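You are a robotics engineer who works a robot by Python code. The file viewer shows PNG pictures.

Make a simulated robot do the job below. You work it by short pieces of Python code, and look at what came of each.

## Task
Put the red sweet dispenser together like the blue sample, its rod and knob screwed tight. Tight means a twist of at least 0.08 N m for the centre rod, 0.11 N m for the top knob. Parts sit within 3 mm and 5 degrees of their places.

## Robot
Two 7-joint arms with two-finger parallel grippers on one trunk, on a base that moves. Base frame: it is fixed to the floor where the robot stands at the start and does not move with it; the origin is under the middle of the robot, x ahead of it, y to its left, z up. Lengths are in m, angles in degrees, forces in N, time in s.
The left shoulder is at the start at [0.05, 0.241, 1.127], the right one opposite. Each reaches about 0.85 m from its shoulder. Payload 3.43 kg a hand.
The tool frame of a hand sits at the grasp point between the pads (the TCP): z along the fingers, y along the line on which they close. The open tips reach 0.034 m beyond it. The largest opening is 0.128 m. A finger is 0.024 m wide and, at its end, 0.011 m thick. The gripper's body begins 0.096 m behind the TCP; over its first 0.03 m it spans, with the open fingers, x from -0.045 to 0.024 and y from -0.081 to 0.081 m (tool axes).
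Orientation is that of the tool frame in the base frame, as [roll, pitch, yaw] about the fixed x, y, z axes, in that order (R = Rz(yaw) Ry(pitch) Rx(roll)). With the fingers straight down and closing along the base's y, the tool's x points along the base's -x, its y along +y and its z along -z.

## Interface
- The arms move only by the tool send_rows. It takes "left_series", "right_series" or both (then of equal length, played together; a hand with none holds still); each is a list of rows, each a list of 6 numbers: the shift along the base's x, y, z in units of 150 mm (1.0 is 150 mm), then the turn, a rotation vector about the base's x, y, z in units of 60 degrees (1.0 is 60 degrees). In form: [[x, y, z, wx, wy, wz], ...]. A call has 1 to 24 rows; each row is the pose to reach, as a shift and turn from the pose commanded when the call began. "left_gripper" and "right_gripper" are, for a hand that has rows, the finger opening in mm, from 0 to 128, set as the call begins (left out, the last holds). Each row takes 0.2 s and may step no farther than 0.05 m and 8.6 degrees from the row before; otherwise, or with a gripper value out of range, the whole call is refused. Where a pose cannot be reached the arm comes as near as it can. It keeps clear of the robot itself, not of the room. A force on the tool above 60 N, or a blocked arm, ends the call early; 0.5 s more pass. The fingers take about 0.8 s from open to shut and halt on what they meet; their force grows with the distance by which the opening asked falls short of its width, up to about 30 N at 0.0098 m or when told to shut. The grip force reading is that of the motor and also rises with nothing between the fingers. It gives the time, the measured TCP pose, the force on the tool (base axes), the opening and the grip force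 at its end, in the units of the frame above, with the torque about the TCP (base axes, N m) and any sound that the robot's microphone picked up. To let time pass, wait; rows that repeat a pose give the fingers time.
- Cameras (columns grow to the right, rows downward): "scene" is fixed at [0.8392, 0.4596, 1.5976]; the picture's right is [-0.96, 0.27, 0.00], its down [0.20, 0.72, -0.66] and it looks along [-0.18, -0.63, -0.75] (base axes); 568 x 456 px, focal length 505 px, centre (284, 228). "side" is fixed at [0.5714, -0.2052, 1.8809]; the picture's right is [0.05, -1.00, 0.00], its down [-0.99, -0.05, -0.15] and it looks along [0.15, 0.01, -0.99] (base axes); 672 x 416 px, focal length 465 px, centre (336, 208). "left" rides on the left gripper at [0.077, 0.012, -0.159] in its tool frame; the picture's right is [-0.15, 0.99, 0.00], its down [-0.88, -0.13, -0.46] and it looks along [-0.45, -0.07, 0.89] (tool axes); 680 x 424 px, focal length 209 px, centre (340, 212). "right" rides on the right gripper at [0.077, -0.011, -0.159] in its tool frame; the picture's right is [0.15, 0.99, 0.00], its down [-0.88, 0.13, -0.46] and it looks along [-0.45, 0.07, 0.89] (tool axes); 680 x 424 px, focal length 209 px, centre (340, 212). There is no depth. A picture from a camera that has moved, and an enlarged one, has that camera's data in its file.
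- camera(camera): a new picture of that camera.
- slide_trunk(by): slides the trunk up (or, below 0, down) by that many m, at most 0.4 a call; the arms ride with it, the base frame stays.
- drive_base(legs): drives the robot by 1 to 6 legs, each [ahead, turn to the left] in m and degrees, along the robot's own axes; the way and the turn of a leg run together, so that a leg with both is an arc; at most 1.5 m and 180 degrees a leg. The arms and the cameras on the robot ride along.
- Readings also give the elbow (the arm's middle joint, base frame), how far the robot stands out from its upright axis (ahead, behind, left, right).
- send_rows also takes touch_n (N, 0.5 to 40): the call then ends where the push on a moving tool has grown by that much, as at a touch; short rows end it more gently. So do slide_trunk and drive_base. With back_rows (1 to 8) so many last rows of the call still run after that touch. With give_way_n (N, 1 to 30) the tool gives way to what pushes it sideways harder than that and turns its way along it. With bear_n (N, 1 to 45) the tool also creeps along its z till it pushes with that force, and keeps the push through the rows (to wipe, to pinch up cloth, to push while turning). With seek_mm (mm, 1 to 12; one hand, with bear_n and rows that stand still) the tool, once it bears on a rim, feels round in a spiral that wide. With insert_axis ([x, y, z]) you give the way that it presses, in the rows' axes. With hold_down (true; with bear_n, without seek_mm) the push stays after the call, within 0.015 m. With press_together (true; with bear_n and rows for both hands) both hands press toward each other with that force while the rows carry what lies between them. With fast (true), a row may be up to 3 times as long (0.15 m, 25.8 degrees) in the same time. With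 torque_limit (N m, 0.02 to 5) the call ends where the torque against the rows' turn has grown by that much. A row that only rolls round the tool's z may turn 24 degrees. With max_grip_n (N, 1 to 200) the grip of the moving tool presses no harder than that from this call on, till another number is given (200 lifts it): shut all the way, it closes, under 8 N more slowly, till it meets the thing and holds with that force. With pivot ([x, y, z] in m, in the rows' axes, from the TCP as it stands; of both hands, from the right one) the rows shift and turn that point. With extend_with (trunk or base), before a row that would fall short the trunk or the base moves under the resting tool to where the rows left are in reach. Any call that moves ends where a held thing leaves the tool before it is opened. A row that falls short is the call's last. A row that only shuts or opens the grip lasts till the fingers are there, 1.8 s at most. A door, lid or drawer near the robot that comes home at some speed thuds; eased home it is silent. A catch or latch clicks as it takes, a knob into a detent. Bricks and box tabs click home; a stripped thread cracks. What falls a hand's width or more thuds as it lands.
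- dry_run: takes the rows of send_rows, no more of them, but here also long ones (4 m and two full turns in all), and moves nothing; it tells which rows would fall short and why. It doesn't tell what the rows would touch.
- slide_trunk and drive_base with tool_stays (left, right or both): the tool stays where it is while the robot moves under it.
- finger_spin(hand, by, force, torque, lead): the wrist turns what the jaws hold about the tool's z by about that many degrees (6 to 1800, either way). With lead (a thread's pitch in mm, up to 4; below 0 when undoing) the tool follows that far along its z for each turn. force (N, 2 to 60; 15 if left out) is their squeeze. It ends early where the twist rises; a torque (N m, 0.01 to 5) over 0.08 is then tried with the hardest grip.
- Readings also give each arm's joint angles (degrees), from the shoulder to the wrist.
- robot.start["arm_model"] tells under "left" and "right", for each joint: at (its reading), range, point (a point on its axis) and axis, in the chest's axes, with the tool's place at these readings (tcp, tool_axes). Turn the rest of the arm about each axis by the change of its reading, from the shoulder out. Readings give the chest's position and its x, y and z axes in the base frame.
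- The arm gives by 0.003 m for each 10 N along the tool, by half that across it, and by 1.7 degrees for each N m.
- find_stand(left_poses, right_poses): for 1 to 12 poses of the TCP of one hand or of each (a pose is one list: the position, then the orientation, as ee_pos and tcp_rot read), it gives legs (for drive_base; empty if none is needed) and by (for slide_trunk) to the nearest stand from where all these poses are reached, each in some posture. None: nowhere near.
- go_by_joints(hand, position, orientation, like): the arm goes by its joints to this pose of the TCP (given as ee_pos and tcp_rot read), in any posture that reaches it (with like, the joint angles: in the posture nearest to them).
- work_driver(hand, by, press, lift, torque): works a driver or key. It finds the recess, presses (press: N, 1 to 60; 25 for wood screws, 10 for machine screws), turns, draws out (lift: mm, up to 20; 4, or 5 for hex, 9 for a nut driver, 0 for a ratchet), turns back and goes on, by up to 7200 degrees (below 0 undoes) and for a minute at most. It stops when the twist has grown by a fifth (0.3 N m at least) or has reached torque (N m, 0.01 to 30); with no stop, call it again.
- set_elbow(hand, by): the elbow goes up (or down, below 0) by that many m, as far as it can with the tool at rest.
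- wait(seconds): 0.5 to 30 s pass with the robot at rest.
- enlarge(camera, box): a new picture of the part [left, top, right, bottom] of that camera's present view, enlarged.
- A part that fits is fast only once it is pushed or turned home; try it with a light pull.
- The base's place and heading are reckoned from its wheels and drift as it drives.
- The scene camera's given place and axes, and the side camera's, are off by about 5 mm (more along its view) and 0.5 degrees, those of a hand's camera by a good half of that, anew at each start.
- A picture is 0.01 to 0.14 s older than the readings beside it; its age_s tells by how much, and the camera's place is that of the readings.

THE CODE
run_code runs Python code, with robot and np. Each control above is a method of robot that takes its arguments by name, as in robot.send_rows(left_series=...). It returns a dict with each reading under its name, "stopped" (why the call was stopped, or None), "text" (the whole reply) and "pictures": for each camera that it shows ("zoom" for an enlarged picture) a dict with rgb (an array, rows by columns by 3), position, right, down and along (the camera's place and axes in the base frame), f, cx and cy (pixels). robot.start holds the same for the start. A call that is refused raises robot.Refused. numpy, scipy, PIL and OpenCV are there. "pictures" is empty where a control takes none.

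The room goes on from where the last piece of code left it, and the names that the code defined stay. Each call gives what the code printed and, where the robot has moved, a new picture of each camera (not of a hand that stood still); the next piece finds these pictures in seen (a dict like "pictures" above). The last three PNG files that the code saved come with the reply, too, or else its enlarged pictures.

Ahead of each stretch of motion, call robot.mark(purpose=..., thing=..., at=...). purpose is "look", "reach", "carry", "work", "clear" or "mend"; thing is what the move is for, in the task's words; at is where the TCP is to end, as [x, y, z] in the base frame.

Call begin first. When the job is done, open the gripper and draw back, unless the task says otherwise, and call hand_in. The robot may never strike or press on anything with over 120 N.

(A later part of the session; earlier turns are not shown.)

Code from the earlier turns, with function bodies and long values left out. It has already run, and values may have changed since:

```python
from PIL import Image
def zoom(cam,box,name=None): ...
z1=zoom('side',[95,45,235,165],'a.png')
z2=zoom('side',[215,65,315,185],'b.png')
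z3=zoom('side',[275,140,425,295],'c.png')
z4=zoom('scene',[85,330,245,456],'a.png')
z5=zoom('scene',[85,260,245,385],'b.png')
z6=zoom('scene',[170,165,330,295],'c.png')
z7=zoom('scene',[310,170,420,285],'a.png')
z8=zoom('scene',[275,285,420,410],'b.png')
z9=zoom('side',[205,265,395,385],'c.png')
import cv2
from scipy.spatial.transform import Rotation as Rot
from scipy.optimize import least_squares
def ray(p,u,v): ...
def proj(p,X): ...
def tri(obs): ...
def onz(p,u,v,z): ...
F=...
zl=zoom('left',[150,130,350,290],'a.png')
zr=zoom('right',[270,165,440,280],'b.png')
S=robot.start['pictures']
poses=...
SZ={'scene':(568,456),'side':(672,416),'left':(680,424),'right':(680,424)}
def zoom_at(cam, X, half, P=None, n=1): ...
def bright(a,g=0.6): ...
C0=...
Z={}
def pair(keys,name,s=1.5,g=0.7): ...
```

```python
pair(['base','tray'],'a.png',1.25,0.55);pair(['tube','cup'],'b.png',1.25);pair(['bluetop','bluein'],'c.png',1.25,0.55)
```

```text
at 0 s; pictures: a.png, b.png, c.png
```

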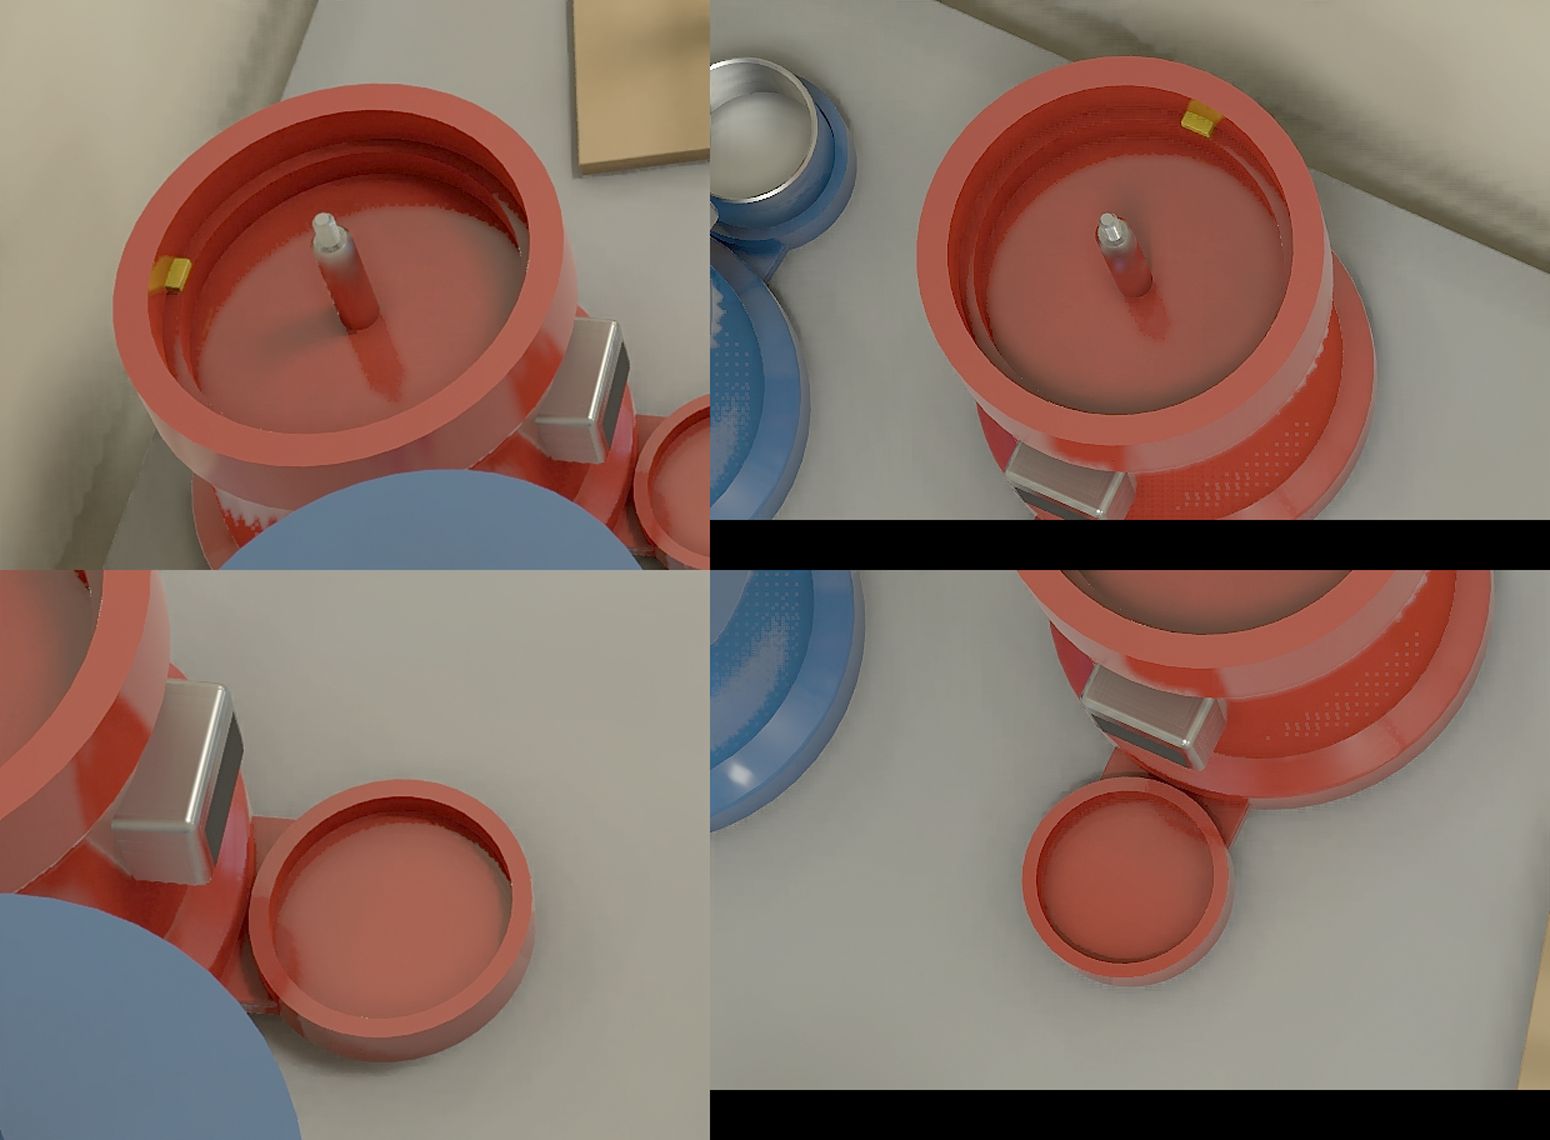

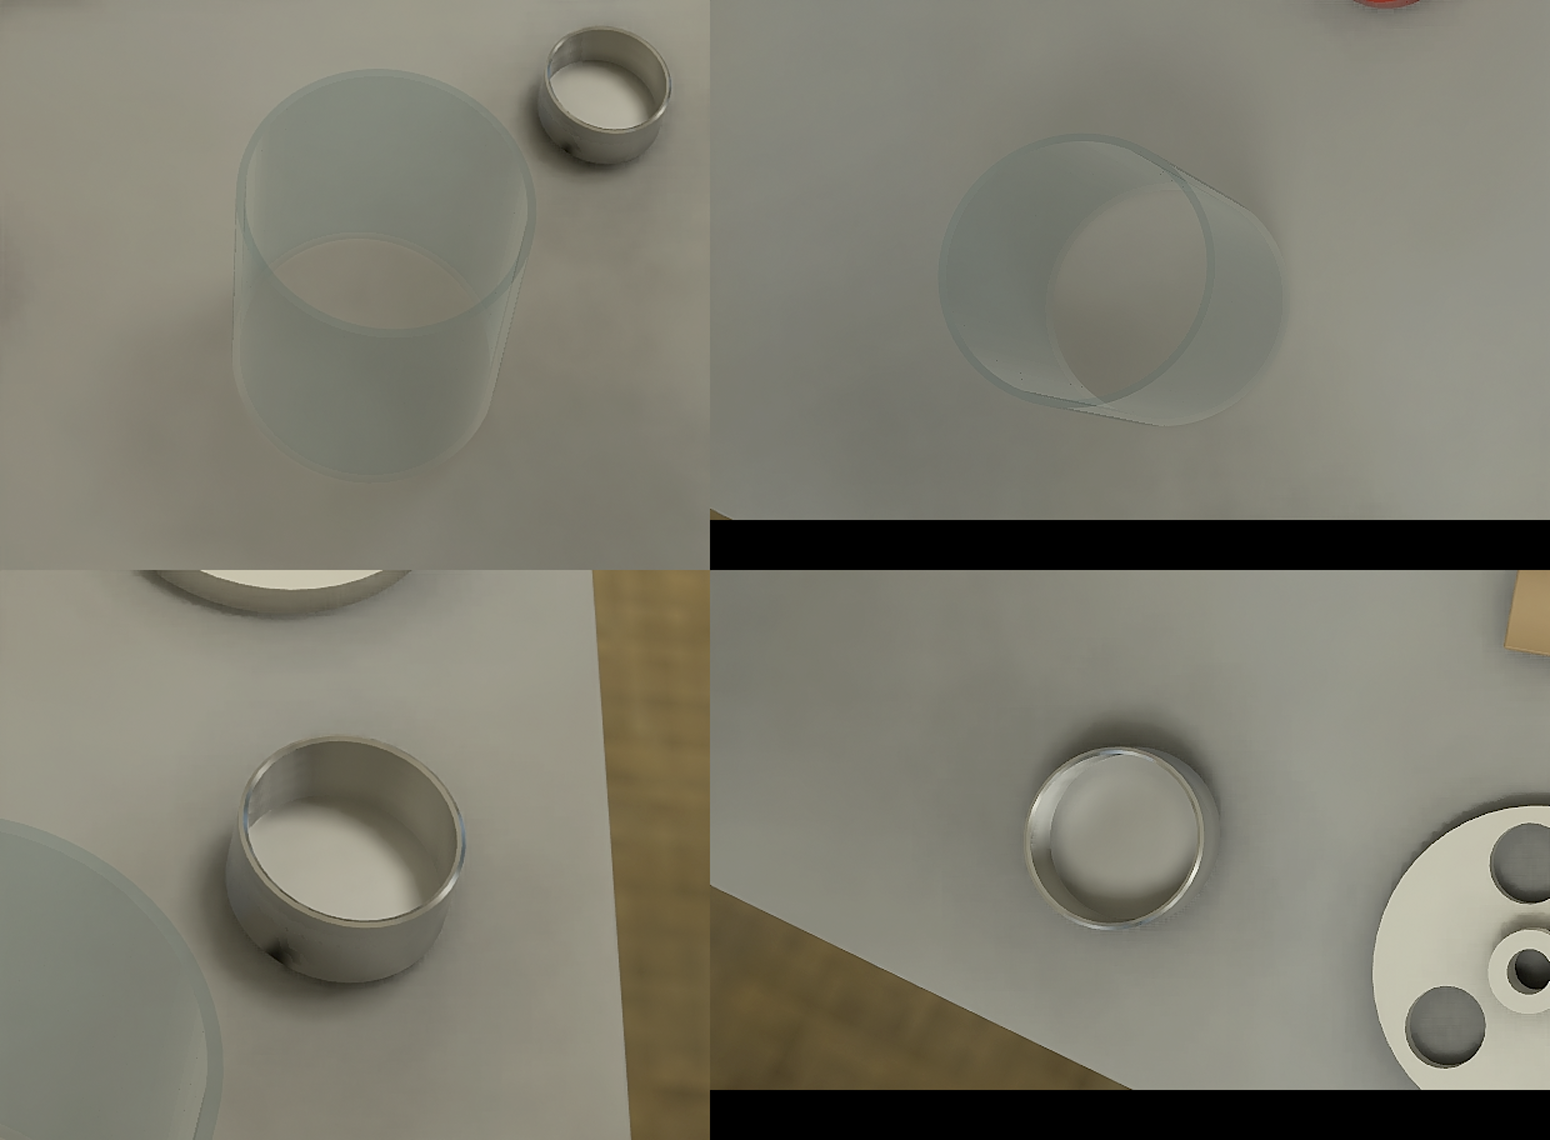

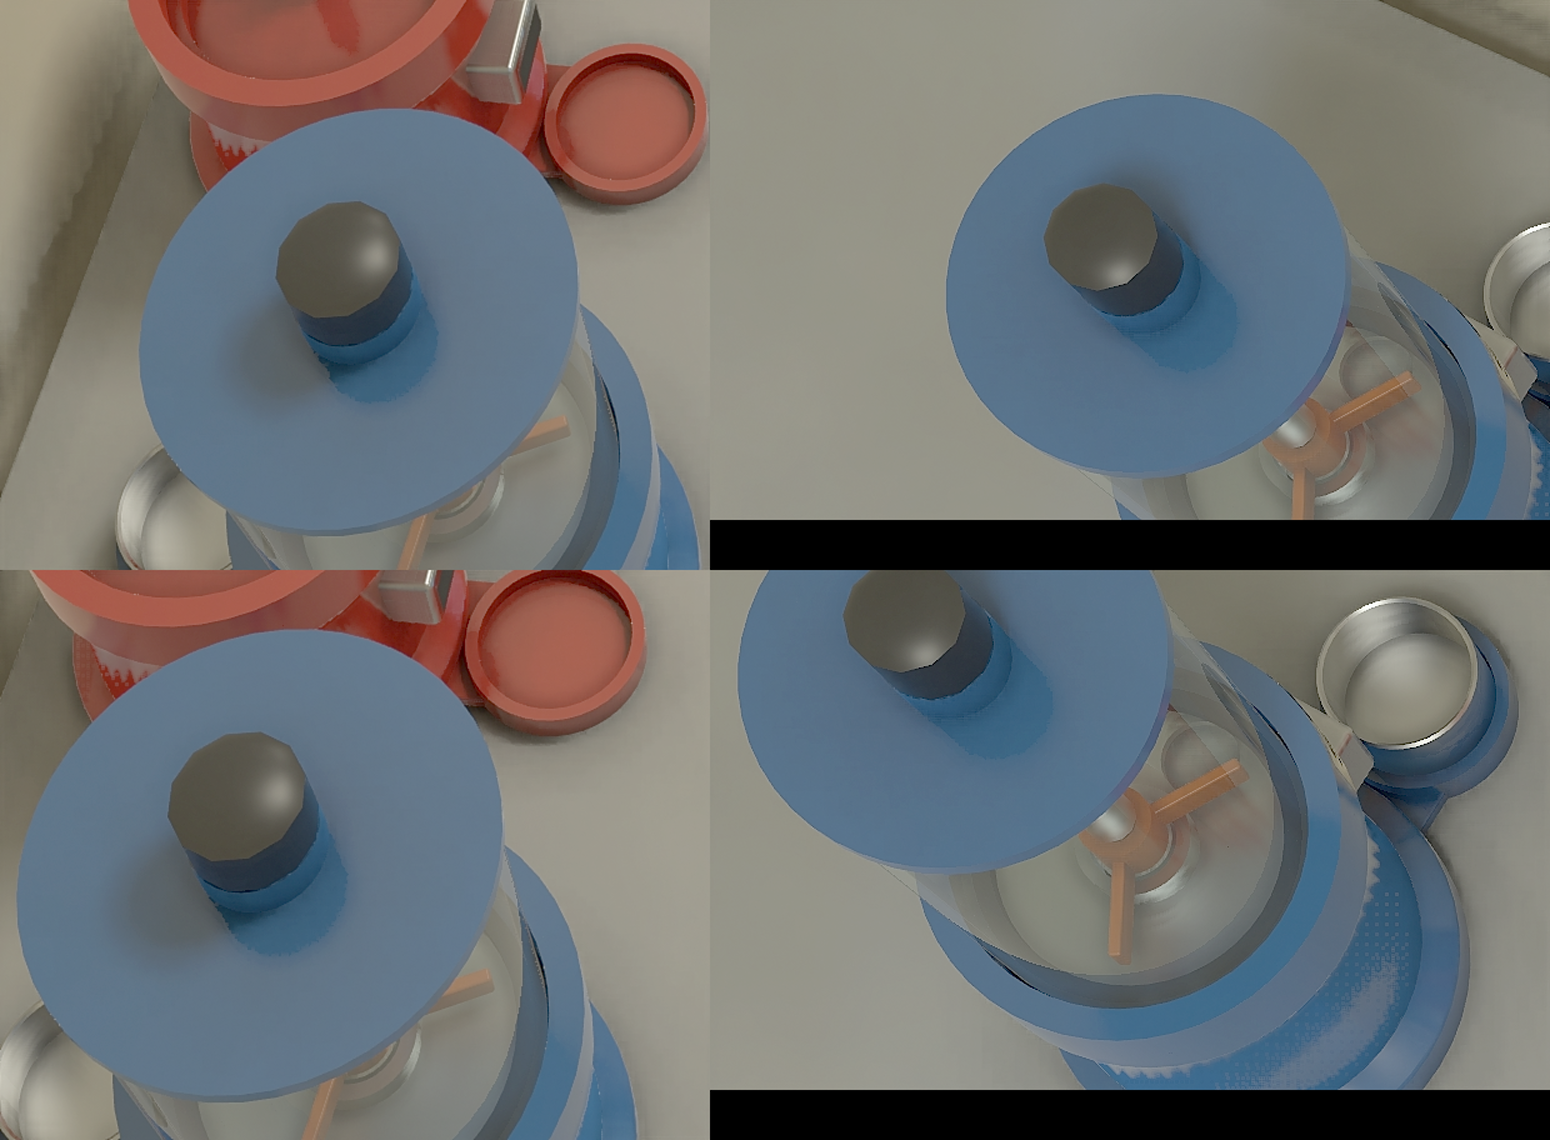

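```python
from scipy.ndimage import map_coordinates,gaussian_filter
def circ3(c,r,n=120,a0=0,a1=360):
    t=np.radians(np.linspace(a0,a1,n,endpoint=(a1-a0)<360))
    return np.c_[c[0]+r*np.cos(t),c[1]+r*np.sin(t),np.full(n,c[2])]
def backz(p,uv,z):
    uv=np.atleast_2d(uv)
    d=np.array(p['along'])[None]+np.outer((uv[:,0]-p['cx'])/p['f'],p['right'])+np.outer((uv[:,1]-p['cy'])/p['f'],p['down'])
    o=np.array(p['position']);return o+d*((z-o[2])/d[:,2])[:,None]
def fitc(P,r=None,robust=0.0003):
    A=np.c_[2*P[:,0],2*P[:,1],np.ones(len(P))];s=np.linalg.lstsq(A,(P[:,:2]**2).sum(1),rcond=None)[0]
    x0=[s[0],s[1],np.sqrt(s[2]+s[0]**2+s[1]**2)]
    f=lambda x:np.hypot(P[:,0]-x[0],P[:,1]-x[1])-(x[2] if r is None else r)
    s=least_squares(f,x0,loss='cauchy',f_scale=robust)
    x=s.x.copy()
    if r is not None:x[2]=r
    return x,f(s.x)
def edges(p,c,r,w=3,n=120,arcs=((0,360),),sig=0.8,thr=1.0):
    im=[gaussian_filter(p['rgb'][...,i].astype(float),sig) for i in range(3)]
    out=[]
    H,W=im[0].shape
    for a0,a1 in arcs:
        m=max(6,int(n*(a1-a0)/360))
        uv=proj(p,circ3(c,r,m,a0,a1));uv2=proj(p,circ3(c,r,m,a0+0.1,a1+0.1))
        t=uv2-uv;t/=np.linalg.norm(t,axis=1)[:,None];nn=np.c_[t[:,1],-t[:,0]]
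        s=np.arange(-w-1,w+1.01,0.25)
        for q,d in zip(uv,nn):
            pts=q[None]+s[:,None]*d[None]
            if pts.min()<1 or pts[:,0].max()>W-2 or pts[:,1].max()>H-2: continue
            v=np.stack([map_coordinates(a,[pts[:,1]-0.5,pts[:,0]-0.5],order=1) for a in im],1)
            g=np.linalg.norm(v[4:]-v[:-4],axis=1);ss=s[2:-2]
            i=np.argmax(g)
            if i<1 or i>len(g)-2 or g[i]<thr: continue
            lo=max(0,i-3);hi=min(len(g),i+4);ww=np.maximum(g[lo:hi]-0.7*g[i],0)
            out.append(q+d*(ww@ss[lo:hi])/ww.sum())
    return np.array(out)
def refine(p,c,r,arcs=((0,360),),ws=(4,2.5,2),fixr=False,**k):
    c=np.array(c,float)
    for w in ws:
        uv=edges(p,c,r,w,arcs=arcs,**k)
        P=backz(p,uv,c[2])
        f=lambda x:np.hypot(P[:,0]-x[0],P[:,1]-x[1])-(r if fixr else x[2])
        sc=np.linalg.norm(c-p['position'])/p['f']
        s=least_squares(f,[c[0],c[1],r],loss='cauchy',f_scale=0.6*sc)
        e=f(s.x);c[:2]=s.x[:2]
        if not fixr:r=s.x[2]
    ok=np.abs(e)<1.3*sc
    return c,r,uv[ok],e[ok].std(),ok.mean()
def cl(cam,row,pts,s=1.25):
    pts=np.array(pts,float)
    return np.c_[(pts[:,0]-(568*s if cam=='side' else 0))/s,(pts[:,1]-456*s*row)/s]
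CL={
'stir_o':('stir',0,0.80,[(310,276),(388,276),(349,248),(349,303)],[(1091,273),(1168,273),(1129,233),(1129,312)]),
'stir_i':('stir',0,0.80,[(327,275),(372,275),(349,259),(349,291)],[(1107,273),(1152,273),(1129,250),(1129,296)]),
'plate_o':('plate',0,0.803,[(145,288),(548,288),(346,131),(380,444)],[(952,268),(1306,268),(1129,92),(1129,446)]),
'plate_ci':('plate',0,0.813,[(296,264),(397,264),(346,225),(346,303)],[(1084,265),(1172,265),(1128,221),(1128,309)]),
'plate_co':('plate',0,0.813,[(280,264),(413,264),(346,213),(346,317)],[(1069,265),(1187,265),(1128,207),(1128,323)]),
'plate_h':('plate',0,0.803,[(325,189),(413,189),(368,156)],[(1184,321),(1264,321),(1224,282),(1224,361)]),
'ring_o':('ring',1,0.804,[(163,857),(534,853),(349,722),(349,988)],[(948,838),(1304,838),(1126,660),(1126,1016)]),
'ring_i':('ring',1,0.804,[(193,857),(504,853),(349,742),(349,965)],[(977,838),(1275,838),(1126,690),(1126,987)]),
'lid_o':('lid',0,0.806,[(150,305),(552,290),(365,153),(340,444)],[(943,268),(1308,268),(1126,89),(1126,449)]),
'lid_h':('lid',0,0.8186,[(291,267),(403,263),(347,225),(347,306)],[(1079,261),(1180,261),(1129,211),(1129,311)]),
'lid_i':('lid',0,0.8186,[(332,265),(362,264),(347,254),(347,276)],[(1115,261),(1143,261),(1129,247),(1129,275)]),
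'base_o':('base',0,0.912,[(113,310),(566,235),(380,83),(300,466)],[(917,255),(1323,245),(1125,56),(1115,445)]),
'base_i':('base',0,0.912,[(148,305),(531,240),(375,110),(305,434)],[(948,255),(1292,245),(1125,86),(1115,414)]),
'tray_o':('tray',1,0.7977,[(249,915),(532,900),(400,780),(385,1037)],[(1022,878),(1229,876),(1126,777),(1125,978)]),
'tray_i':('tray',1,0.7977,[(269,915),(512,900),(400,796),(385,1019)],[(1036,878),(1214,876),(1126,791),(1125,963)]),
'cup_o':('cup',1,0.812,[(239,825),(466,838),(340,736),(365,927)],[(1024,838),(1206,838),(1115,747),(1115,930)]),
'tube_o':('tube',0,0.92,[(237,195),(536,212),(378,68),(395,337)],[(938,272),(1215,265),(1083,133),(1070,408)]),
'blid_o':('bluetop',0,1.035,[(140,350),(578,285),(400,109),(320,530)],[(946,290),(1346,270),(1160,94),(1140,473)]),
}
OBS={}
for k,(key,row,z,a,b) in CL.items():
    for cam,pts in (('scene',a),('side',b)):
        p=Z[key,cam];x,e=fitc(backz(p,cl(cam,row,pts),z))
        c,r,uv,sd,fr=refine(p,[x[0],x[1],z],x[2],ws=(2.5,2,1.5))
        OBS.setdefault(k,[]).append((p,uv));print(k,cam,c,round(r,4),round(sd*1e3,2),round(fr,2),len(uv))
for k,c0,r0 in (('wheel_h',[0.4996,-0.0985,0.8091],0.013),('wheel_i',[0.4996,-0.0985,0.8091],0.007)):
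    for cam,zz,px in (('scene',z7,(307,319)),('side',z9,(290,152))):
        p=Z['wheel',cam];c=onz(zz,*px,0.8091)
        c,r,uv,sd,fr=refine(p,c,r0);OBS.setdefault(k,[]).append((p,uv));print(k,cam,c,round(r,4),round(sd*1e3,2),round(fr,2),len(uv))
        if k=='wheel_h':
            c,r,uv,sd,fr=refine(p,[c[0],c[1],0.795],0.051,ws=(8,4,2));OBS.setdefault('wheel_o',[]).append((p,uv));print('wheel_o',cam,c,round(r,4),round(sd*1e3,2),round(fr,2),len(uv))
```

```text
stir_o scene [ 0.4203 -0.2752  0.8   ] 0.0115 0.06 1.0 120
stir_o side [ 0.4157 -0.2738  0.8   ] 0.0115 0.04 1.0 120
stir_i scene [ 0.4203 -0.2753  0.8   ] 0.0067 0.05 1.0 120
stir_i side [ 0.4157 -0.2738  0.8   ] 0.0068 0.04 1.0 120
plate_o scene [ 0.6597 -0.1611  0.803 ] 0.0548 0.12 0.97 116
plate_o side [ 0.6558 -0.1586  0.803 ] 0.0548 0.08 1.0 118
plate_ci scene [ 0.66   -0.1598  0.813 ] 0.0135 0.06 1.0 120
plate_ci side [ 0.6557 -0.1587  0.813 ] 0.0135 0.07 1.0 120
plate_co scene [ 0.66   -0.1598  0.813 ] 0.0179 0.07 1.0 118
plate_co side [ 0.6557 -0.1587  0.813 ] 0.0179 0.1 0.94 107
plate_h scene [ 0.6443 -0.1916  0.803 ] 0.0123 0.08 0.97 100
plate_h side [ 0.6405 -0.1891  0.803 ] 0.0124 0.06 1.0 120
ring_o scene [ 0.6429 -0.3015  0.804 ] 0.0549 0.15 0.95 109
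ring_o side [ 0.6396 -0.2977  0.804 ] 0.0549 0.09 1.0 118
ring_i scene [ 0.6429 -0.3016  0.804 ] 0.046 0.12 0.98 107
ring_i side [ 0.6394 -0.2975  0.804 ] 0.0456 0.12 1.0 119
lid_o scene [ 0.7833 -0.3051  0.806 ] 0.0579 0.14 1.0 118
lid_o side [ 0.7793 -0.3036  0.806 ] 0.0579 0.12 1.0 120
lid_h scene [ 0.7833 -0.3044  0.8186] 0.016 0.08 1.0 120
lid_h side [ 0.7793 -0.3037  0.8186] 0.016 0.04 1.0 120
lid_i scene [ 0.7833 -0.3045  0.8186] 0.0043 0.04 1.0 120
lid_i side [ 0.7794 -0.3037  0.8186] 0.0044 0.04 1.0 120
base_o scene [ 0.9435 -0.014   0.912 ] 0.0658 0.14 1.0 120
base_o side [ 0.9407 -0.0126  0.912 ] 0.0659 0.08 1.0 119
base_i scene [ 0.9435 -0.014   0.912 ] 0.0557 0.13 1.0 120
base_i side [ 0.9407 -0.0126  0.912 ] 0.0558 0.07 1.0 120
tray_o scene [0.8443 0.024  0.7977] 0.0329 0.06 1.0 119
tray_o side [0.8406 0.026  0.7977] 0.0329 0.06 0.99 119
tray_i scene [0.8442 0.024  0.7977] 0.0283 0.07 1.0 118
tray_i side [0.8405 0.0261 0.7977] 0.0284 0.06 1.0 120
cup_o scene [0.5355 0.0293 0.812 ] 0.0274 0.1 0.96 110
cup_o side [0.5305 0.0308 0.812 ] 0.0271 0.19 0.84 93
tube_o scene [0.6739 0.1131 0.92  ] 0.0541 0.14 0.99 111
tube_o side [0.6674 0.1094 0.92  ] 0.0545 0.1 0.98 117
blid_o scene [0.9214 0.1892 1.035 ] 0.0581 0.12 1.0 119
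blid_o side [0.9204 0.1943 1.035 ] 0.0583 0.07 1.0 120
wheel_h scene [ 0.502  -0.0987  0.8091] 0.0125 0.08 0.99 119
wheel_o scene [ 0.5015 -0.0996  0.795 ] 0.0494 0.1 1.0 120
wheel_h side [ 0.4969 -0.0976  0.8091] 0.0125 0.05 1.0 120
wheel_o side [ 0.4968 -0.0975  0.795 ] 0.0495 0.05 1.0 120
wheel_i scene [ 0.502  -0.0987  0.8091] 0.0067 0.04 1.0 120
wheel_i side [ 0.4969 -0.0976  0.8091] 0.0068 0.04 1.0 120
at 0 s; pictures: none, as the robot has not moved
```

```python
def pose_of(r,h):
    return np.array(r[h+'_ee_pos'],float),Rot.from_euler('xyz',r[h+'_tcp_rot'],degrees=True).as_matrix()
R0=robot.start
print(R0['left_ee_pos'],R0['left_tcp_rot'],R0['right_ee_pos'],R0['right_tcp_rot'])
pL,RL=pose_of(R0,'left');pR,RR=pose_of(R0,'right')
Z['lf1','scene']=zoom_at('scene',pL+RL@[0,0.068,0.015],0.04,n=2);Z['lf1','side']=zoom_at('side',pL+RL@[0,0.068,0.015],0.04,n=2)
Z['lf2','scene']=zoom_at('scene',pL+RL@[0,-0.068,0.015],0.04,n=2);Z['lf2','side']=zoom_at('side',pL+RL@[0,-0.068,0.015],0.04,n=2)
pair(['lf1','lf2'],'a.png',1.25,0.5)
Z['rf1','scene']=zoom_at('scene',pR+RR@[0,0.068,0.015],0.04,n=2);Z['rf2','scene']=zoom_at('scene',pR+RR@[0,-0.068,0.015],0.04,n=2)
Image.fromarray(bright(np.hstack([Z['rf1','scene']['rgb'],Z['rf2','scene']['rgb']]),0.5)).save('b.png')
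Z['rf1','right']=zoom_at('right',pR+RR@[0,0.066,0.022],0.02,P=S['right'],n=2);Z['rf2','right']=zoom_at('right',pR+RR@[0,-0.066,0.022],0.02,P=S['right'],n=2)
Z['lf1','left']=zoom_at('left',pL+RL@[0,0.066,0.022],0.02,P=S['left'],n=2);Z['lf2','left']=zoom_at('left',pL+RL@[0,-0.066,0.022],0.02,P=S['left'],n=2)
def dots(p,X,im=None,col=(0,255,0),g=0.55):
    im=bright(p['rgb'],g).copy() if im is None else im
    for u,v in proj(p,X): cv2.circle(im,(int(round((u-.5)*16)),int(round((v-.5)*16))),24,col,-1,cv2.LINE_AA,4)
    return im
def tips(p,R,w): return np.array([p+R@[sx*0.012,sy*w/2,0.034] for sy in(1,-1) for sx in (1,-1)])
Image.fromarray(np.vstack([np.hstack([dots(Z[k,'right'],tips(pR,RR,0.128)) for k in('rf2','rf1')]),np.hstack([dots(Z[k,'left'],tips(pL,RL,0.128)) for k in('lf2','lf1')])])).save('c.png')
```

```text
[0.4312, 0.0897, 1.0765] [-180.0, 0.0, -179.9] [0.298, -0.2261, 1.1108] [-180.0, 0.0, -180.0]
at 0 s; pictures: a.png, b.png, c.png
```

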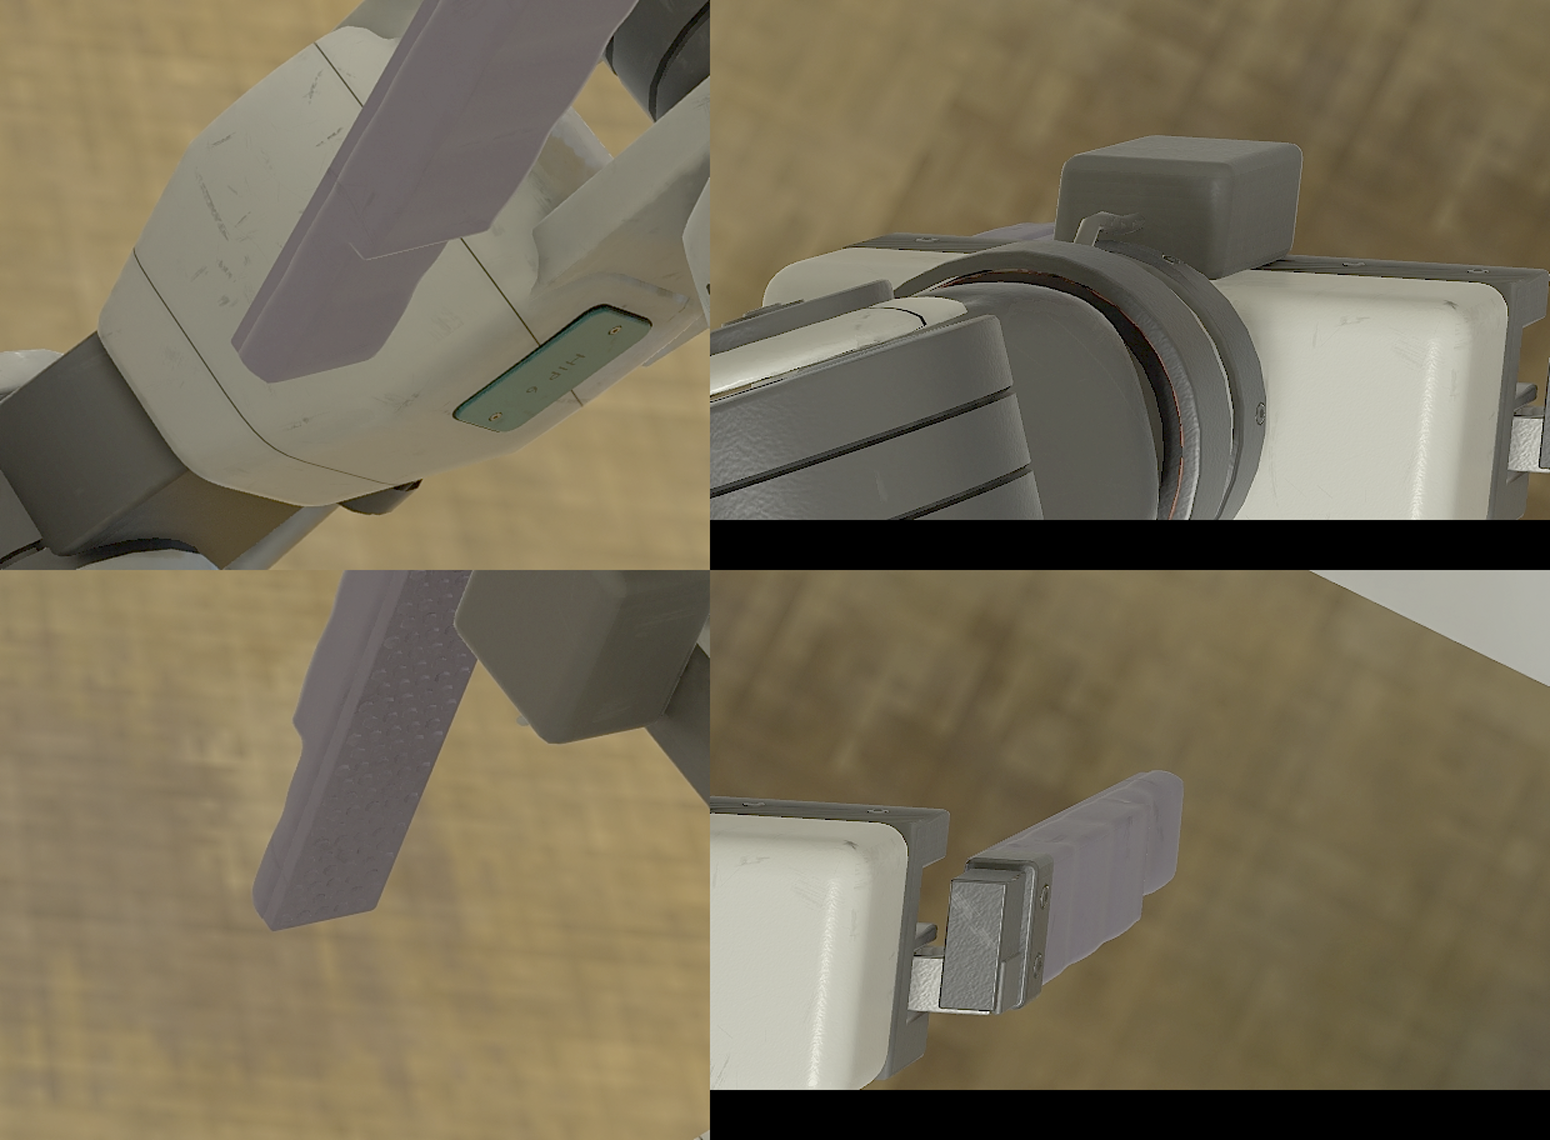

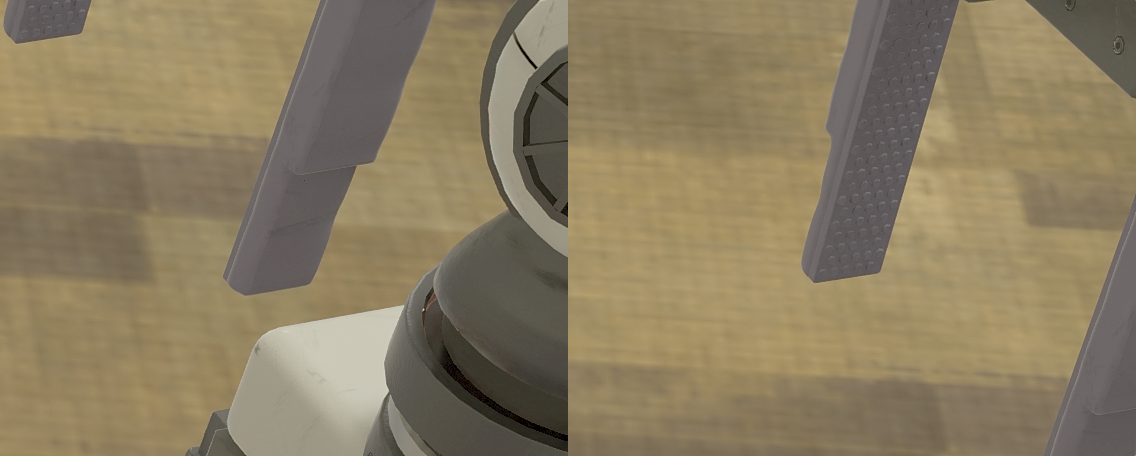

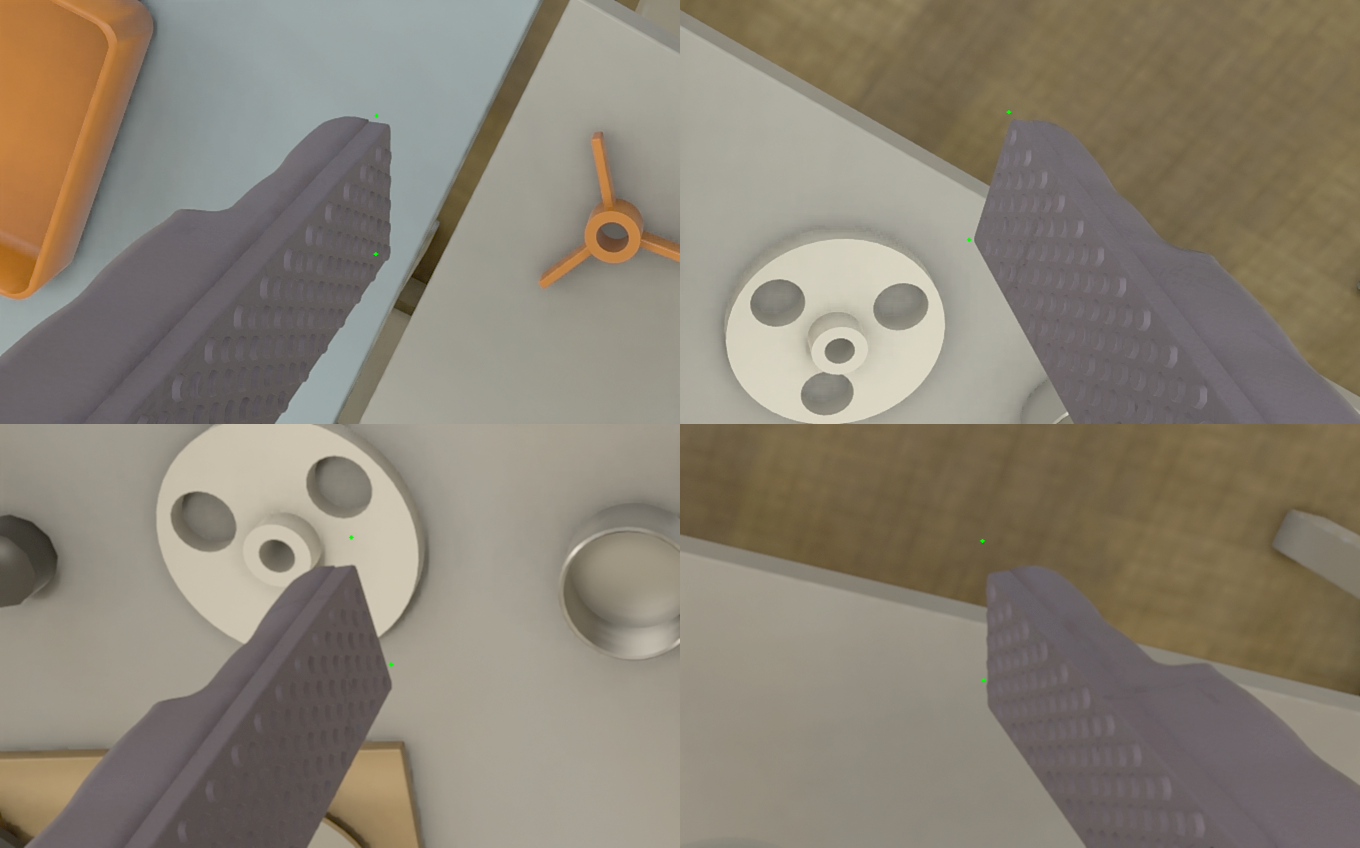

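```python
# fingertip corner observations: (pic, hand reading(pos,R,w), sx, sy, uv)
TIP=[]
hR=(pR,RR,0.128);hL=(pL,RL,0.128)
TIP+=[(Z['rf2','right'],hR,1,-1,(389.5,125.5)),(Z['rf2','right'],hR,-1,-1,(390,256)),(Z['rf1','right'],hR,1,1,(1012-680,122.5)),(Z['rf1','right'],hR,-1,1,(974.5-680,240.5))]
TIP+=[(Z['lf2','left'],hL,1,-1,(355,566-424)),(Z['lf2','left'],hL,-1,-1,(392,687-424)),(Z['lf1','left'],hL,1,1,(988-680,574-424)),(Z['lf1','left'],hL,-1,1,(988.5-680,705-424))]
TIP+=[(Z['lf2','scene'],hL,-1,-1,tuple(cl('scene',1,[(273,931)])[0])),(Z['lf2','scene'],hL,1,-1,tuple(cl('scene',1,[(376,909)])[0])),(Z['lf1','scene'],hL,-1,1,tuple(cl('scene',0,[(231,344)])[0]))]
TIP+=[(Z['rf2','scene'],hR,-1,-1,(815-568,283)),(Z['rf2','scene'],hR,1,-1,(881.5-568,272.5)),(Z['rf1','scene'],hR,-1,1,(223,278))]
for cam,zz,pw,ps in (('right',zr,(422,246),(189,105)),('left',zl,(373,170),(136,103))):
    cw=onz(zz,*pw,0.8091);cs=onz(zz,*ps,0.80)
    Z['wheel',cam]=zoom_at(cam,cw,0.06,P=S[cam],n=2);Z['stir',cam]=zoom_at(cam,cs,0.06,P=S[cam],n=2)
    for k,key,c0,r0 in (('wheel_i','wheel',cw,0.0067),('stir_i','stir',cs,0.0067),('stir_o','stir',cs,0.0115),('wheel_o','wheel',cw-[0,0,0.013],0.0495)):
        c,r,uv,sd,fr=refine(Z[key,cam],c0,r0,ws=(4,2.5,1.5));OBS[k].append((Z[key,cam],uv));print(k,cam,c,round(r,4),round(sd*1e3,2),round(fr,2),len(uv))
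CAMS=['scene','side','left','right']
CORR={c:np.zeros(6) for c in CAMS}
TOFF=np.zeros(3) # read frame after drive -> start frame
PIV=np.array([0.7,-0.1,0])
def corrected(p,corr=None,toff=None):
    # picture with camera in the working (post-drive read) frame
    x=(CORR if corr is None else corr)[p['cam']]; t=TOFF if toff is None else toff
    M=np.c_[p['right'],p['down'],p['along']]
    u,_,vt=np.linalg.svd(M);M=u@vt
    pos=np.array(p['position'])+M@x[:3]; M=M@Rot.from_rotvec(x[3:]).as_matrix()
    if p['cam'] in('scene','side') or not p.get('post'):
        Rz=Rot.from_rotvec([0,0,t[2]]).as_matrix(); pos=Rz@(pos-PIV)+PIV+[t[0],t[1],0]; M=Rz@M
    q=dict(p);q.update(position=pos,right=M[:,0],down=M[:,1],along=M[:,2],raw=p);return q
def part(k): return k.split('_')[0]
GEO={}
def BA(post=False,verbose=True):
    global TOFF
    keys=list(OBS)
    axis=lambda k:(k if k=='plate_h' else part(k))
    ax=sorted({axis(k) for k in keys})
    x0=[np.concatenate([CORR[c] for c in CAMS]),TOFF,[0.0115,0.034,0.0]]
    for a in ax: x0.append(GEO[[k for k in keys if axis(k)==a][0]][:2])
    for k in keys: x0.append(GEO[k][2:])
    x0=np.concatenate(x0);n0=30
    def un(x):
        corr={c:x[6*i:6*i+6] for i,c in enumerate(CAMS)}
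        g={k:np.r_[x[n0+2*ax.index(axis(k)):n0+2*ax.index(axis(k))+2],x[n0+2*len(ax)+2*i:n0+2*len(ax)+2*i+2]] for i,k in enumerate(keys)}
        return corr,x[24:27],x[27:30],g
    def f(x,show=False):
        corr,t,tp,g=un(x);res=[]
        for c in CAMS:
            s=np.array([.004,.004,.007,.007,.007,.007]) if c in('scene','side') else np.array([.0025,.0025,.004,.004,.004,.004])
            res.append(corr[c]/s)
        res.append(t/(np.array([.01,.01,.02]) if post else 1e-5));res.append((tp-[0.0115,0.034,0])/[.0005,.0004,.0004])
        for k in keys:
            for p,uv in OBS[k]:
                uv=uv[::max(1,len(uv)//24)]
                P=backz(corrected(p,corr,t),uv,g[k][2]);e=np.hypot(P[:,0]-g[k][0],P[:,1]-g[k][1])-g[k][3]
                res.append(e/0.00015*np.sqrt(3/len(uv)))
                if show and np.sqrt((e**2).mean())>0.00025: print(' ',k,p['cam'],p.get('post'),round(np.sqrt((e**2).mean())*1e3,2))
        for p,(pp,R,w),sx,sy,uv in TIP:
            X=pp+R@[sx*tp[0],sy*(w/2+tp[2]),tp[1]]
            if not p.get('post'): X=Rot.from_rotvec([0,0,t[2]]).apply(X-PIV)+PIV+[t[0],t[1],0]
            q=corrected(p,corr,t);e=(proj(q,X)[0]-uv)*((X-q['position'])@q['along'])/q['f']
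            res.append(e/0.0003)
            if show:print('  tip',p['cam'],p.get('post'),np.round(e*1e3,2))
        return np.concatenate(res)
    s=least_squares(f,x0,x_scale=1e-3,loss='soft_l1',f_scale=2)
    corr,t,tp,g=un(s.x);CORR.update(corr);GEO.update(g);TOFF=t
    cov=np.linalg.inv(s.jac.T@s.jac);sd=un(np.sqrt(np.diag(cov)))
    if verbose:
        f(s.x,True);print('cost',s.cost,'tip',tp,'toff',t,sd[1])
        for c in CAMS:print(c,corr[c][:3]*1e3,np.degrees(corr[c][3:]))
        for k in keys:print(k,g[k],np.round(sd[3][k]*1e3,1))
for k in OBS:
    z=CL[k][2] if k in CL else {'wheel_o':0.796}.get(k,0.8091)
    x,e=fitc(backz(OBS[k][0][0],OBS[k][0][1],z));GEO[k]=np.array([x[0],x[1],z,x[2]])
BA()
```

```text
wheel_i right [ 0.4966 -0.0988  0.8091] 0.0065 0.04 1.0 120
stir_i right [ 0.4182 -0.2717  0.8   ] 0.0066 0.04 1.0 120
stir_o right [ 0.4182 -0.2717  0.8   ] 0.0113 0.07 1.0 120
wheel_o right [ 0.4967 -0.0988  0.7961] 0.0484 0.08 1.0 120
wheel_i left [ 0.5013 -0.0937  0.8091] 0.0066 0.04 1.0 120
stir_i left [ 0.421  -0.2673  0.8   ] 0.0065 0.06 1.0 120
stir_o left [ 0.4211 -0.2672  0.8   ] 0.0114 0.09 1.0 120
wheel_o left [ 0.5013 -0.0937  0.7961] 0.0488 0.08 0.96 100
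  cup_o side None 0.27
  tip right None [0.28 0.05]
  tip right None [-0.06 -0.09]
  tip right None [-0.06 -0.08]
  tip right None [-0.11  0.19]
  tip left None [-0.06 -0.35]
  tip left None [-0.1  -0.48]
  tip left None [0.12 0.24]
  tip left None [-0.02  0.34]
  tip scene None [0.2  0.13]
  tip scene None [0.18 0.21]
  tip scene None [ 0.06 -0.12]
  tip scene None [-0.16 -0.22]
  tip scene None [-0.26 -0.12]
  tip scene None [-0.04  0.02]
cost 50.99529242332558 tip [0.0116 0.034  0.0011] toff [0. 0. 0.] [0. 0. 0.]
scene [ 4.6734 -0.8049 -4.1337] [-0.4002 -0.2345 -0.5404]
side [-1.3885 -3.0667  3.1234] [ 0.0517 -0.0481 -0.5207]
left [-0.8006 -4.3809 -2.6678] [-0.0305  0.0797 -0.4854]
right [-1.6688 -0.4524 -6.1749] [-0.0005  0.0525 -0.1251]
stir_o [ 0.4202 -0.2743  0.7937  0.0116] [0.4 0.5 0.8 0. ]
stir_i [ 0.4202 -0.2743  0.7938  0.0067] [0.4 0.5 0.8 0. ]
plate_o [ 0.66   -0.1567  0.7979  0.0549] [0.5 0.4 0.8 0.1]
plate_ci [ 0.66   -0.1567  0.8064  0.0136] [0.5 0.4 0.8 0.1]
plate_co [ 0.66   -0.1567  0.8064  0.018 ] [0.5 0.4 0.8 0.1]
plate_h [ 0.645  -0.1874  0.7979  0.0124] [0.5 0.5 0.8 0.1]
ring_o [ 0.645  -0.2961  0.8     0.0549] [0.5 0.6 0.8 0.1]
ring_i [ 0.645  -0.2961  0.8     0.0458] [0.5 0.6 0.8 0.1]
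lid_o [ 0.7856 -0.3012  0.7987  0.0582] [0.7 0.6 0.9 0.1]
lid_h [ 0.7856 -0.3012  0.8108  0.016 ] [0.7 0.6 0.9 0.1]
lid_i [ 0.7856 -0.3012  0.8109  0.0044] [0.7 0.6 0.9 0.1]
base_o [ 0.9442 -0.0076  0.9072  0.0661] [0.8 0.4 0.8 0.1]
base_i [ 0.9442 -0.0076  0.9072  0.056 ] [0.8 0.4 0.8 0.1]
tray_o [0.8437 0.0302 0.792  0.033 ] [0.8 0.4 0.8 0.1]
tray_i [0.8437 0.0302 0.792  0.0284] [0.8 0.4 0.8 0.1]
cup_o [0.5326 0.0321 0.8064 0.0274] [0.4 0.3 0.7 0.1]
tube_o [0.6696 0.114  0.9093 0.0549] [0.5 0.3 0.7 0.1]
blid_o [0.9197 0.1972 1.0355 0.0581] [0.8 0.4 0.8 0.1]
wheel_h [ 0.5001 -0.0969  0.8029  0.0126] [0.4 0.3 0.7 0.1]
wheel_o [ 0.5001 -0.0969  0.7898  0.0496] [0.4 0.3 0.8 0.1]
wheel_i [ 0.5001 -0.0969  0.803   0.0067] [0.4 0.3 0.7 0. ]
at 0 s; pictures: 144_zoom.png, 145_zoom.png, 146_zoom.png
```

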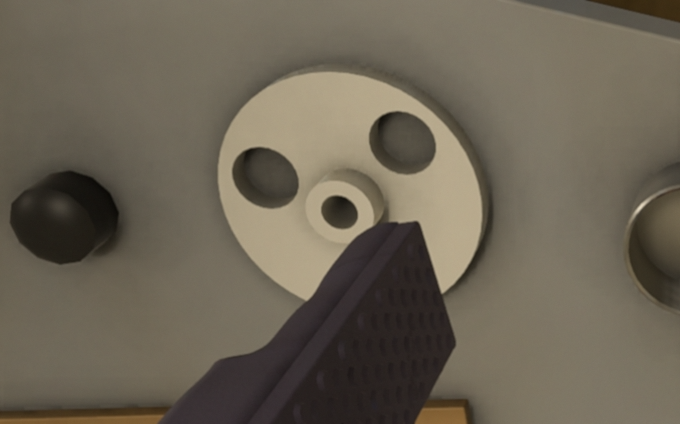

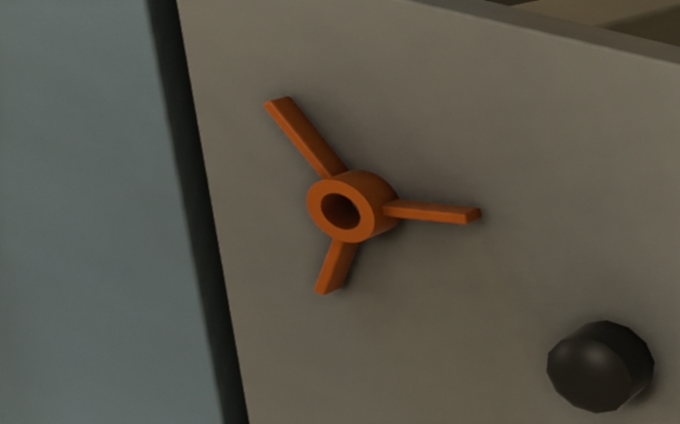

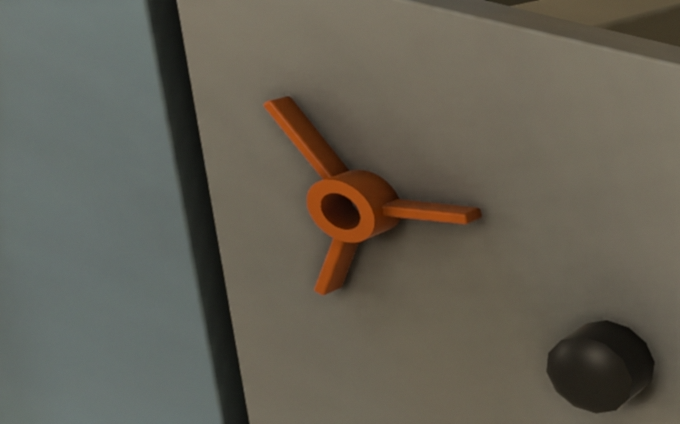

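```python
from scipy.signal import find_peaks
def samp(q,X):
    uv=proj(q,X);return np.stack([map_coordinates(q['rgb'][...,i].astype(float),[uv[:,1]-.5,uv[:,0]-.5],order=1) for i in range(3)],1)
def zprof(p,c,r,z0,z1,side='near',half=30,top=5,ang=None):
    q=corrected(p);a=np.degrees(np.arctan2(q['position'][1]-c[1],q['position'][0]-c[0]))+(0 if side=='near' else 180)
    if ang is not None:a=ang
    zs=np.arange(z0,z1,0.0001);v=np.array([samp(q,circ3([c[0],c[1],z],r,25,a-half,a+half)).mean(0) for z in zs])
    g=np.linalg.norm(np.gradient(gaussian_filter(v,(2,0)),axis=0),axis=1);i,_=find_peaks(g,distance=8);i=sorted(i[np.argsort(-g[i])[:top]])
    return [(round(float(zs[j]),4),round(float(g[j]),1)) for j in i]
G=GEO
print('wheel side',zprof(Z['wheel','scene'],G['wheel_o'],0.0496,0.77,0.795))
print('wheel hub',zprof(Z['wheel','scene'],G['wheel_o'],0.0126,0.78,0.808))
print('stir hub',zprof(Z['stir','scene'],G['stir_o'],0.0116,0.77,0.80,ang=30,half=20))
print('plate side',zprof(Z['plate','scene'],G['plate_o'],0.0549,0.785,0.803,ang=100,half=20))
print('ring side',zprof(Z['ring','scene'],G['ring_o'],0.0549,0.785,0.805))
print('lid side',zprof(Z['lid','scene'],G['lid_o'],0.0582,0.78,0.805,ang=105,half=12))
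print('cup side',zprof(Z['cup','scene'],G['cup_o'],0.0274,0.77,0.81))
print('tube side',zprof(Z['tube','scene'],G['tube_o'],0.0549,0.765,0.79))
print('base in',zprof(Z['base','scene'],G['base_o'],0.056,0.87,0.91,'far'))
print('base in side',zprof(Z['base','side'],G['base_o'],0.056,0.86,0.91,'far',ang=70))
print('base in2',zprof(Z['base','scene'],G['base_o'],0.051,0.865,0.90,'far'))
print('base out',zprof(Z['base','scene'],G['base_o'],0.0661,0.865,0.91,ang=130,half=15))
print('tray in',zprof(Z['tray','scene'],G['tray_o'],0.0284,0.775,0.796,'far'))
print('tray out',zprof(Z['tray','scene'],G['tray_o'],0.033,0.77,0.796))
def T2(key,row,a,b):
    return tri([(corrected(Z[key,'scene']),*cl('scene',row,[a])[0]),(corrected(Z[key,'side']),*cl('side',row,[b])[0])])
print('stud tip',T2('base',0,(322,219),(1108,220)))
print('shaft top',T2('base',0,(330,240),(1113,234)))
print('shaft foot',T2('base',0,(360,314),(1137,282)))
print('rod tip',T2('rod',1,(321,683),(1124,786)))
print('rod shoulder',T2('rod',1,(335,779),(1128,814)))
print('rod foot',T2('rod',1,(373,1017),(1137,882)))
print('knob top',T2('knob',1,(349,833),(1123,838)))
print('bknob top',T2('bluetop',0,(339,259),(1101,237)))
print('notch a',T2('plate',0,(288,426),(999,172)),'b',T2('plate',0,(333,432),(980,206)))
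print('arms',T2('stir',0,(225,242),(1223,177)),T2('stir',0,(453,241),(1157,405)),T2('stir',0,(364,385),(1002,228)))
kz=[zoom_at(c,[0.97,-0.018,0.905],0.02,n=3) for c in('scene','side')]
Z['key','scene'],Z['key','side']=kz
pair(['key'],'a.png',1.25,0.55)
```

```text
wheel side [(0.7756, 2.0), (0.7789, 1.9), (0.7887, 0.9), (0.7898, 21.3), (0.7909, 1.5)]
wheel hub [(0.7861, 2.5), (0.787, 2.5), (0.7899, 2.6), (0.803, 15.4), (0.804, 1.1)]
stir hub [(0.7754, 1.1), (0.7788, 3.3), (0.7938, 11.4), (0.7947, 1.0), (0.799, 5.6)]
plate side [(0.7872, 1.7), (0.7882, 1.6), (0.7948, 9.8), (0.7959, 1.0), (0.7979, 8.7)]
ring side [(0.7871, 1.7), (0.7942, 0.4), (0.795, 5.2), (0.7961, 0.3), (0.8, 4.8)]
lid side [(0.7808, 0.2), (0.7827, 0.3), (0.788, 3.2), (0.7939, 5.5), (0.799, 8.6)]
cup side [(0.7769, 0.7), (0.7802, 1.6), (0.8063, 7.8), (0.8087, 8.6), (0.8096, 16.6)]
tube side [(0.7769, 0.1), (0.7789, 0.6), (0.7845, 0.1), (0.7855, 0.1), (0.7874, 0.5)]
base in [(0.8722, 1.2), (0.8843, 1.3), (0.8911, 0.8), (0.9072, 8.4), (0.9082, 0.9)]
base in side [(0.8675, 0.2), (0.8911, 0.3), (0.9056, 0.3), (0.9072, 4.5), (0.909, 0.4)]
base in2 [(0.8754, 0.5), (0.8791, 1.5), (0.8911, 1.6), (0.8945, 0.6), (0.8979, 1.0)]
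base out [(0.8727, 0.4), (0.8761, 0.4), (0.8782, 2.2), (0.8793, 2.2), (0.9072, 4.0)]
tray in [(0.779, 2.1), (0.7823, 0.7), (0.7851, 1.2), (0.7921, 9.4), (0.7931, 0.9)]
tray out [(0.7716, 0.7), (0.7731, 0.6), (0.7753, 0.7), (0.7789, 4.1), (0.7919, 5.5)]
stud tip (array([ 0.9442, -0.0079,  0.9319]), [np.float64(5.968017780371302e-05), np.float64(5.968017780361922e-05)])
shaft top (array([ 0.9441, -0.0076,  0.9208]), [np.float64(0.00023087585806481732), np.float64(0.00023087585806533882)])
shaft foot (array([ 0.9443, -0.0082,  0.8777]), [np.float64(9.60672814565491e-05), np.float64(9.606728145672339e-05)])
rod tip (array([ 0.801 , -0.157 ,  0.9206]), [np.float64(0.00018071028485168735), np.float64(0.00018071028485160297)])
rod shoulder (array([ 0.8012, -0.157 ,  0.8849]), [np.float64(7.032572420157364e-05), np.float64(7.03257242015487e-05)])
rod foot (array([ 0.8013, -0.1567,  0.7868]), [np.float64(0.00015155033644480184), np.float64(0.0001515503364448599)])
knob top (array([ 0.4933, -0.2093,  0.7974]), [np.float64(5.643085161976185e-05), np.float64(5.643085161963265e-05)])
bknob top (array([0.9196, 0.1972, 1.0654]), [np.float64(0.00015386732547307487), np.float64(0.0001538673254730569)])
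notch a (array([ 0.6874, -0.1144,  0.7978]), [np.float64(0.00010369256319545765), np.float64(0.00010369256319546801)]) b (array([ 0.6764, -0.1093,  0.7979]), [np.float64(0.00012265501501076303), np.float64(0.0001226550150107775)])
arms (array([ 0.4497, -0.3018,  0.7892]), [np.float64(8.265118560732221e-05), np.float64(8.265118560744717e-05)]) (array([ 0.3812, -0.2851,  0.7882]), [np.float64(0.00011136668006451375), np.float64(0.00011136668006451432)]) (array([ 0.4304, -0.2352,  0.7878]), [np.float64(5.0899608459730125e-05), np.float64(5.0899608459681634e-05)])
at 0 s; pictures: a.png
```

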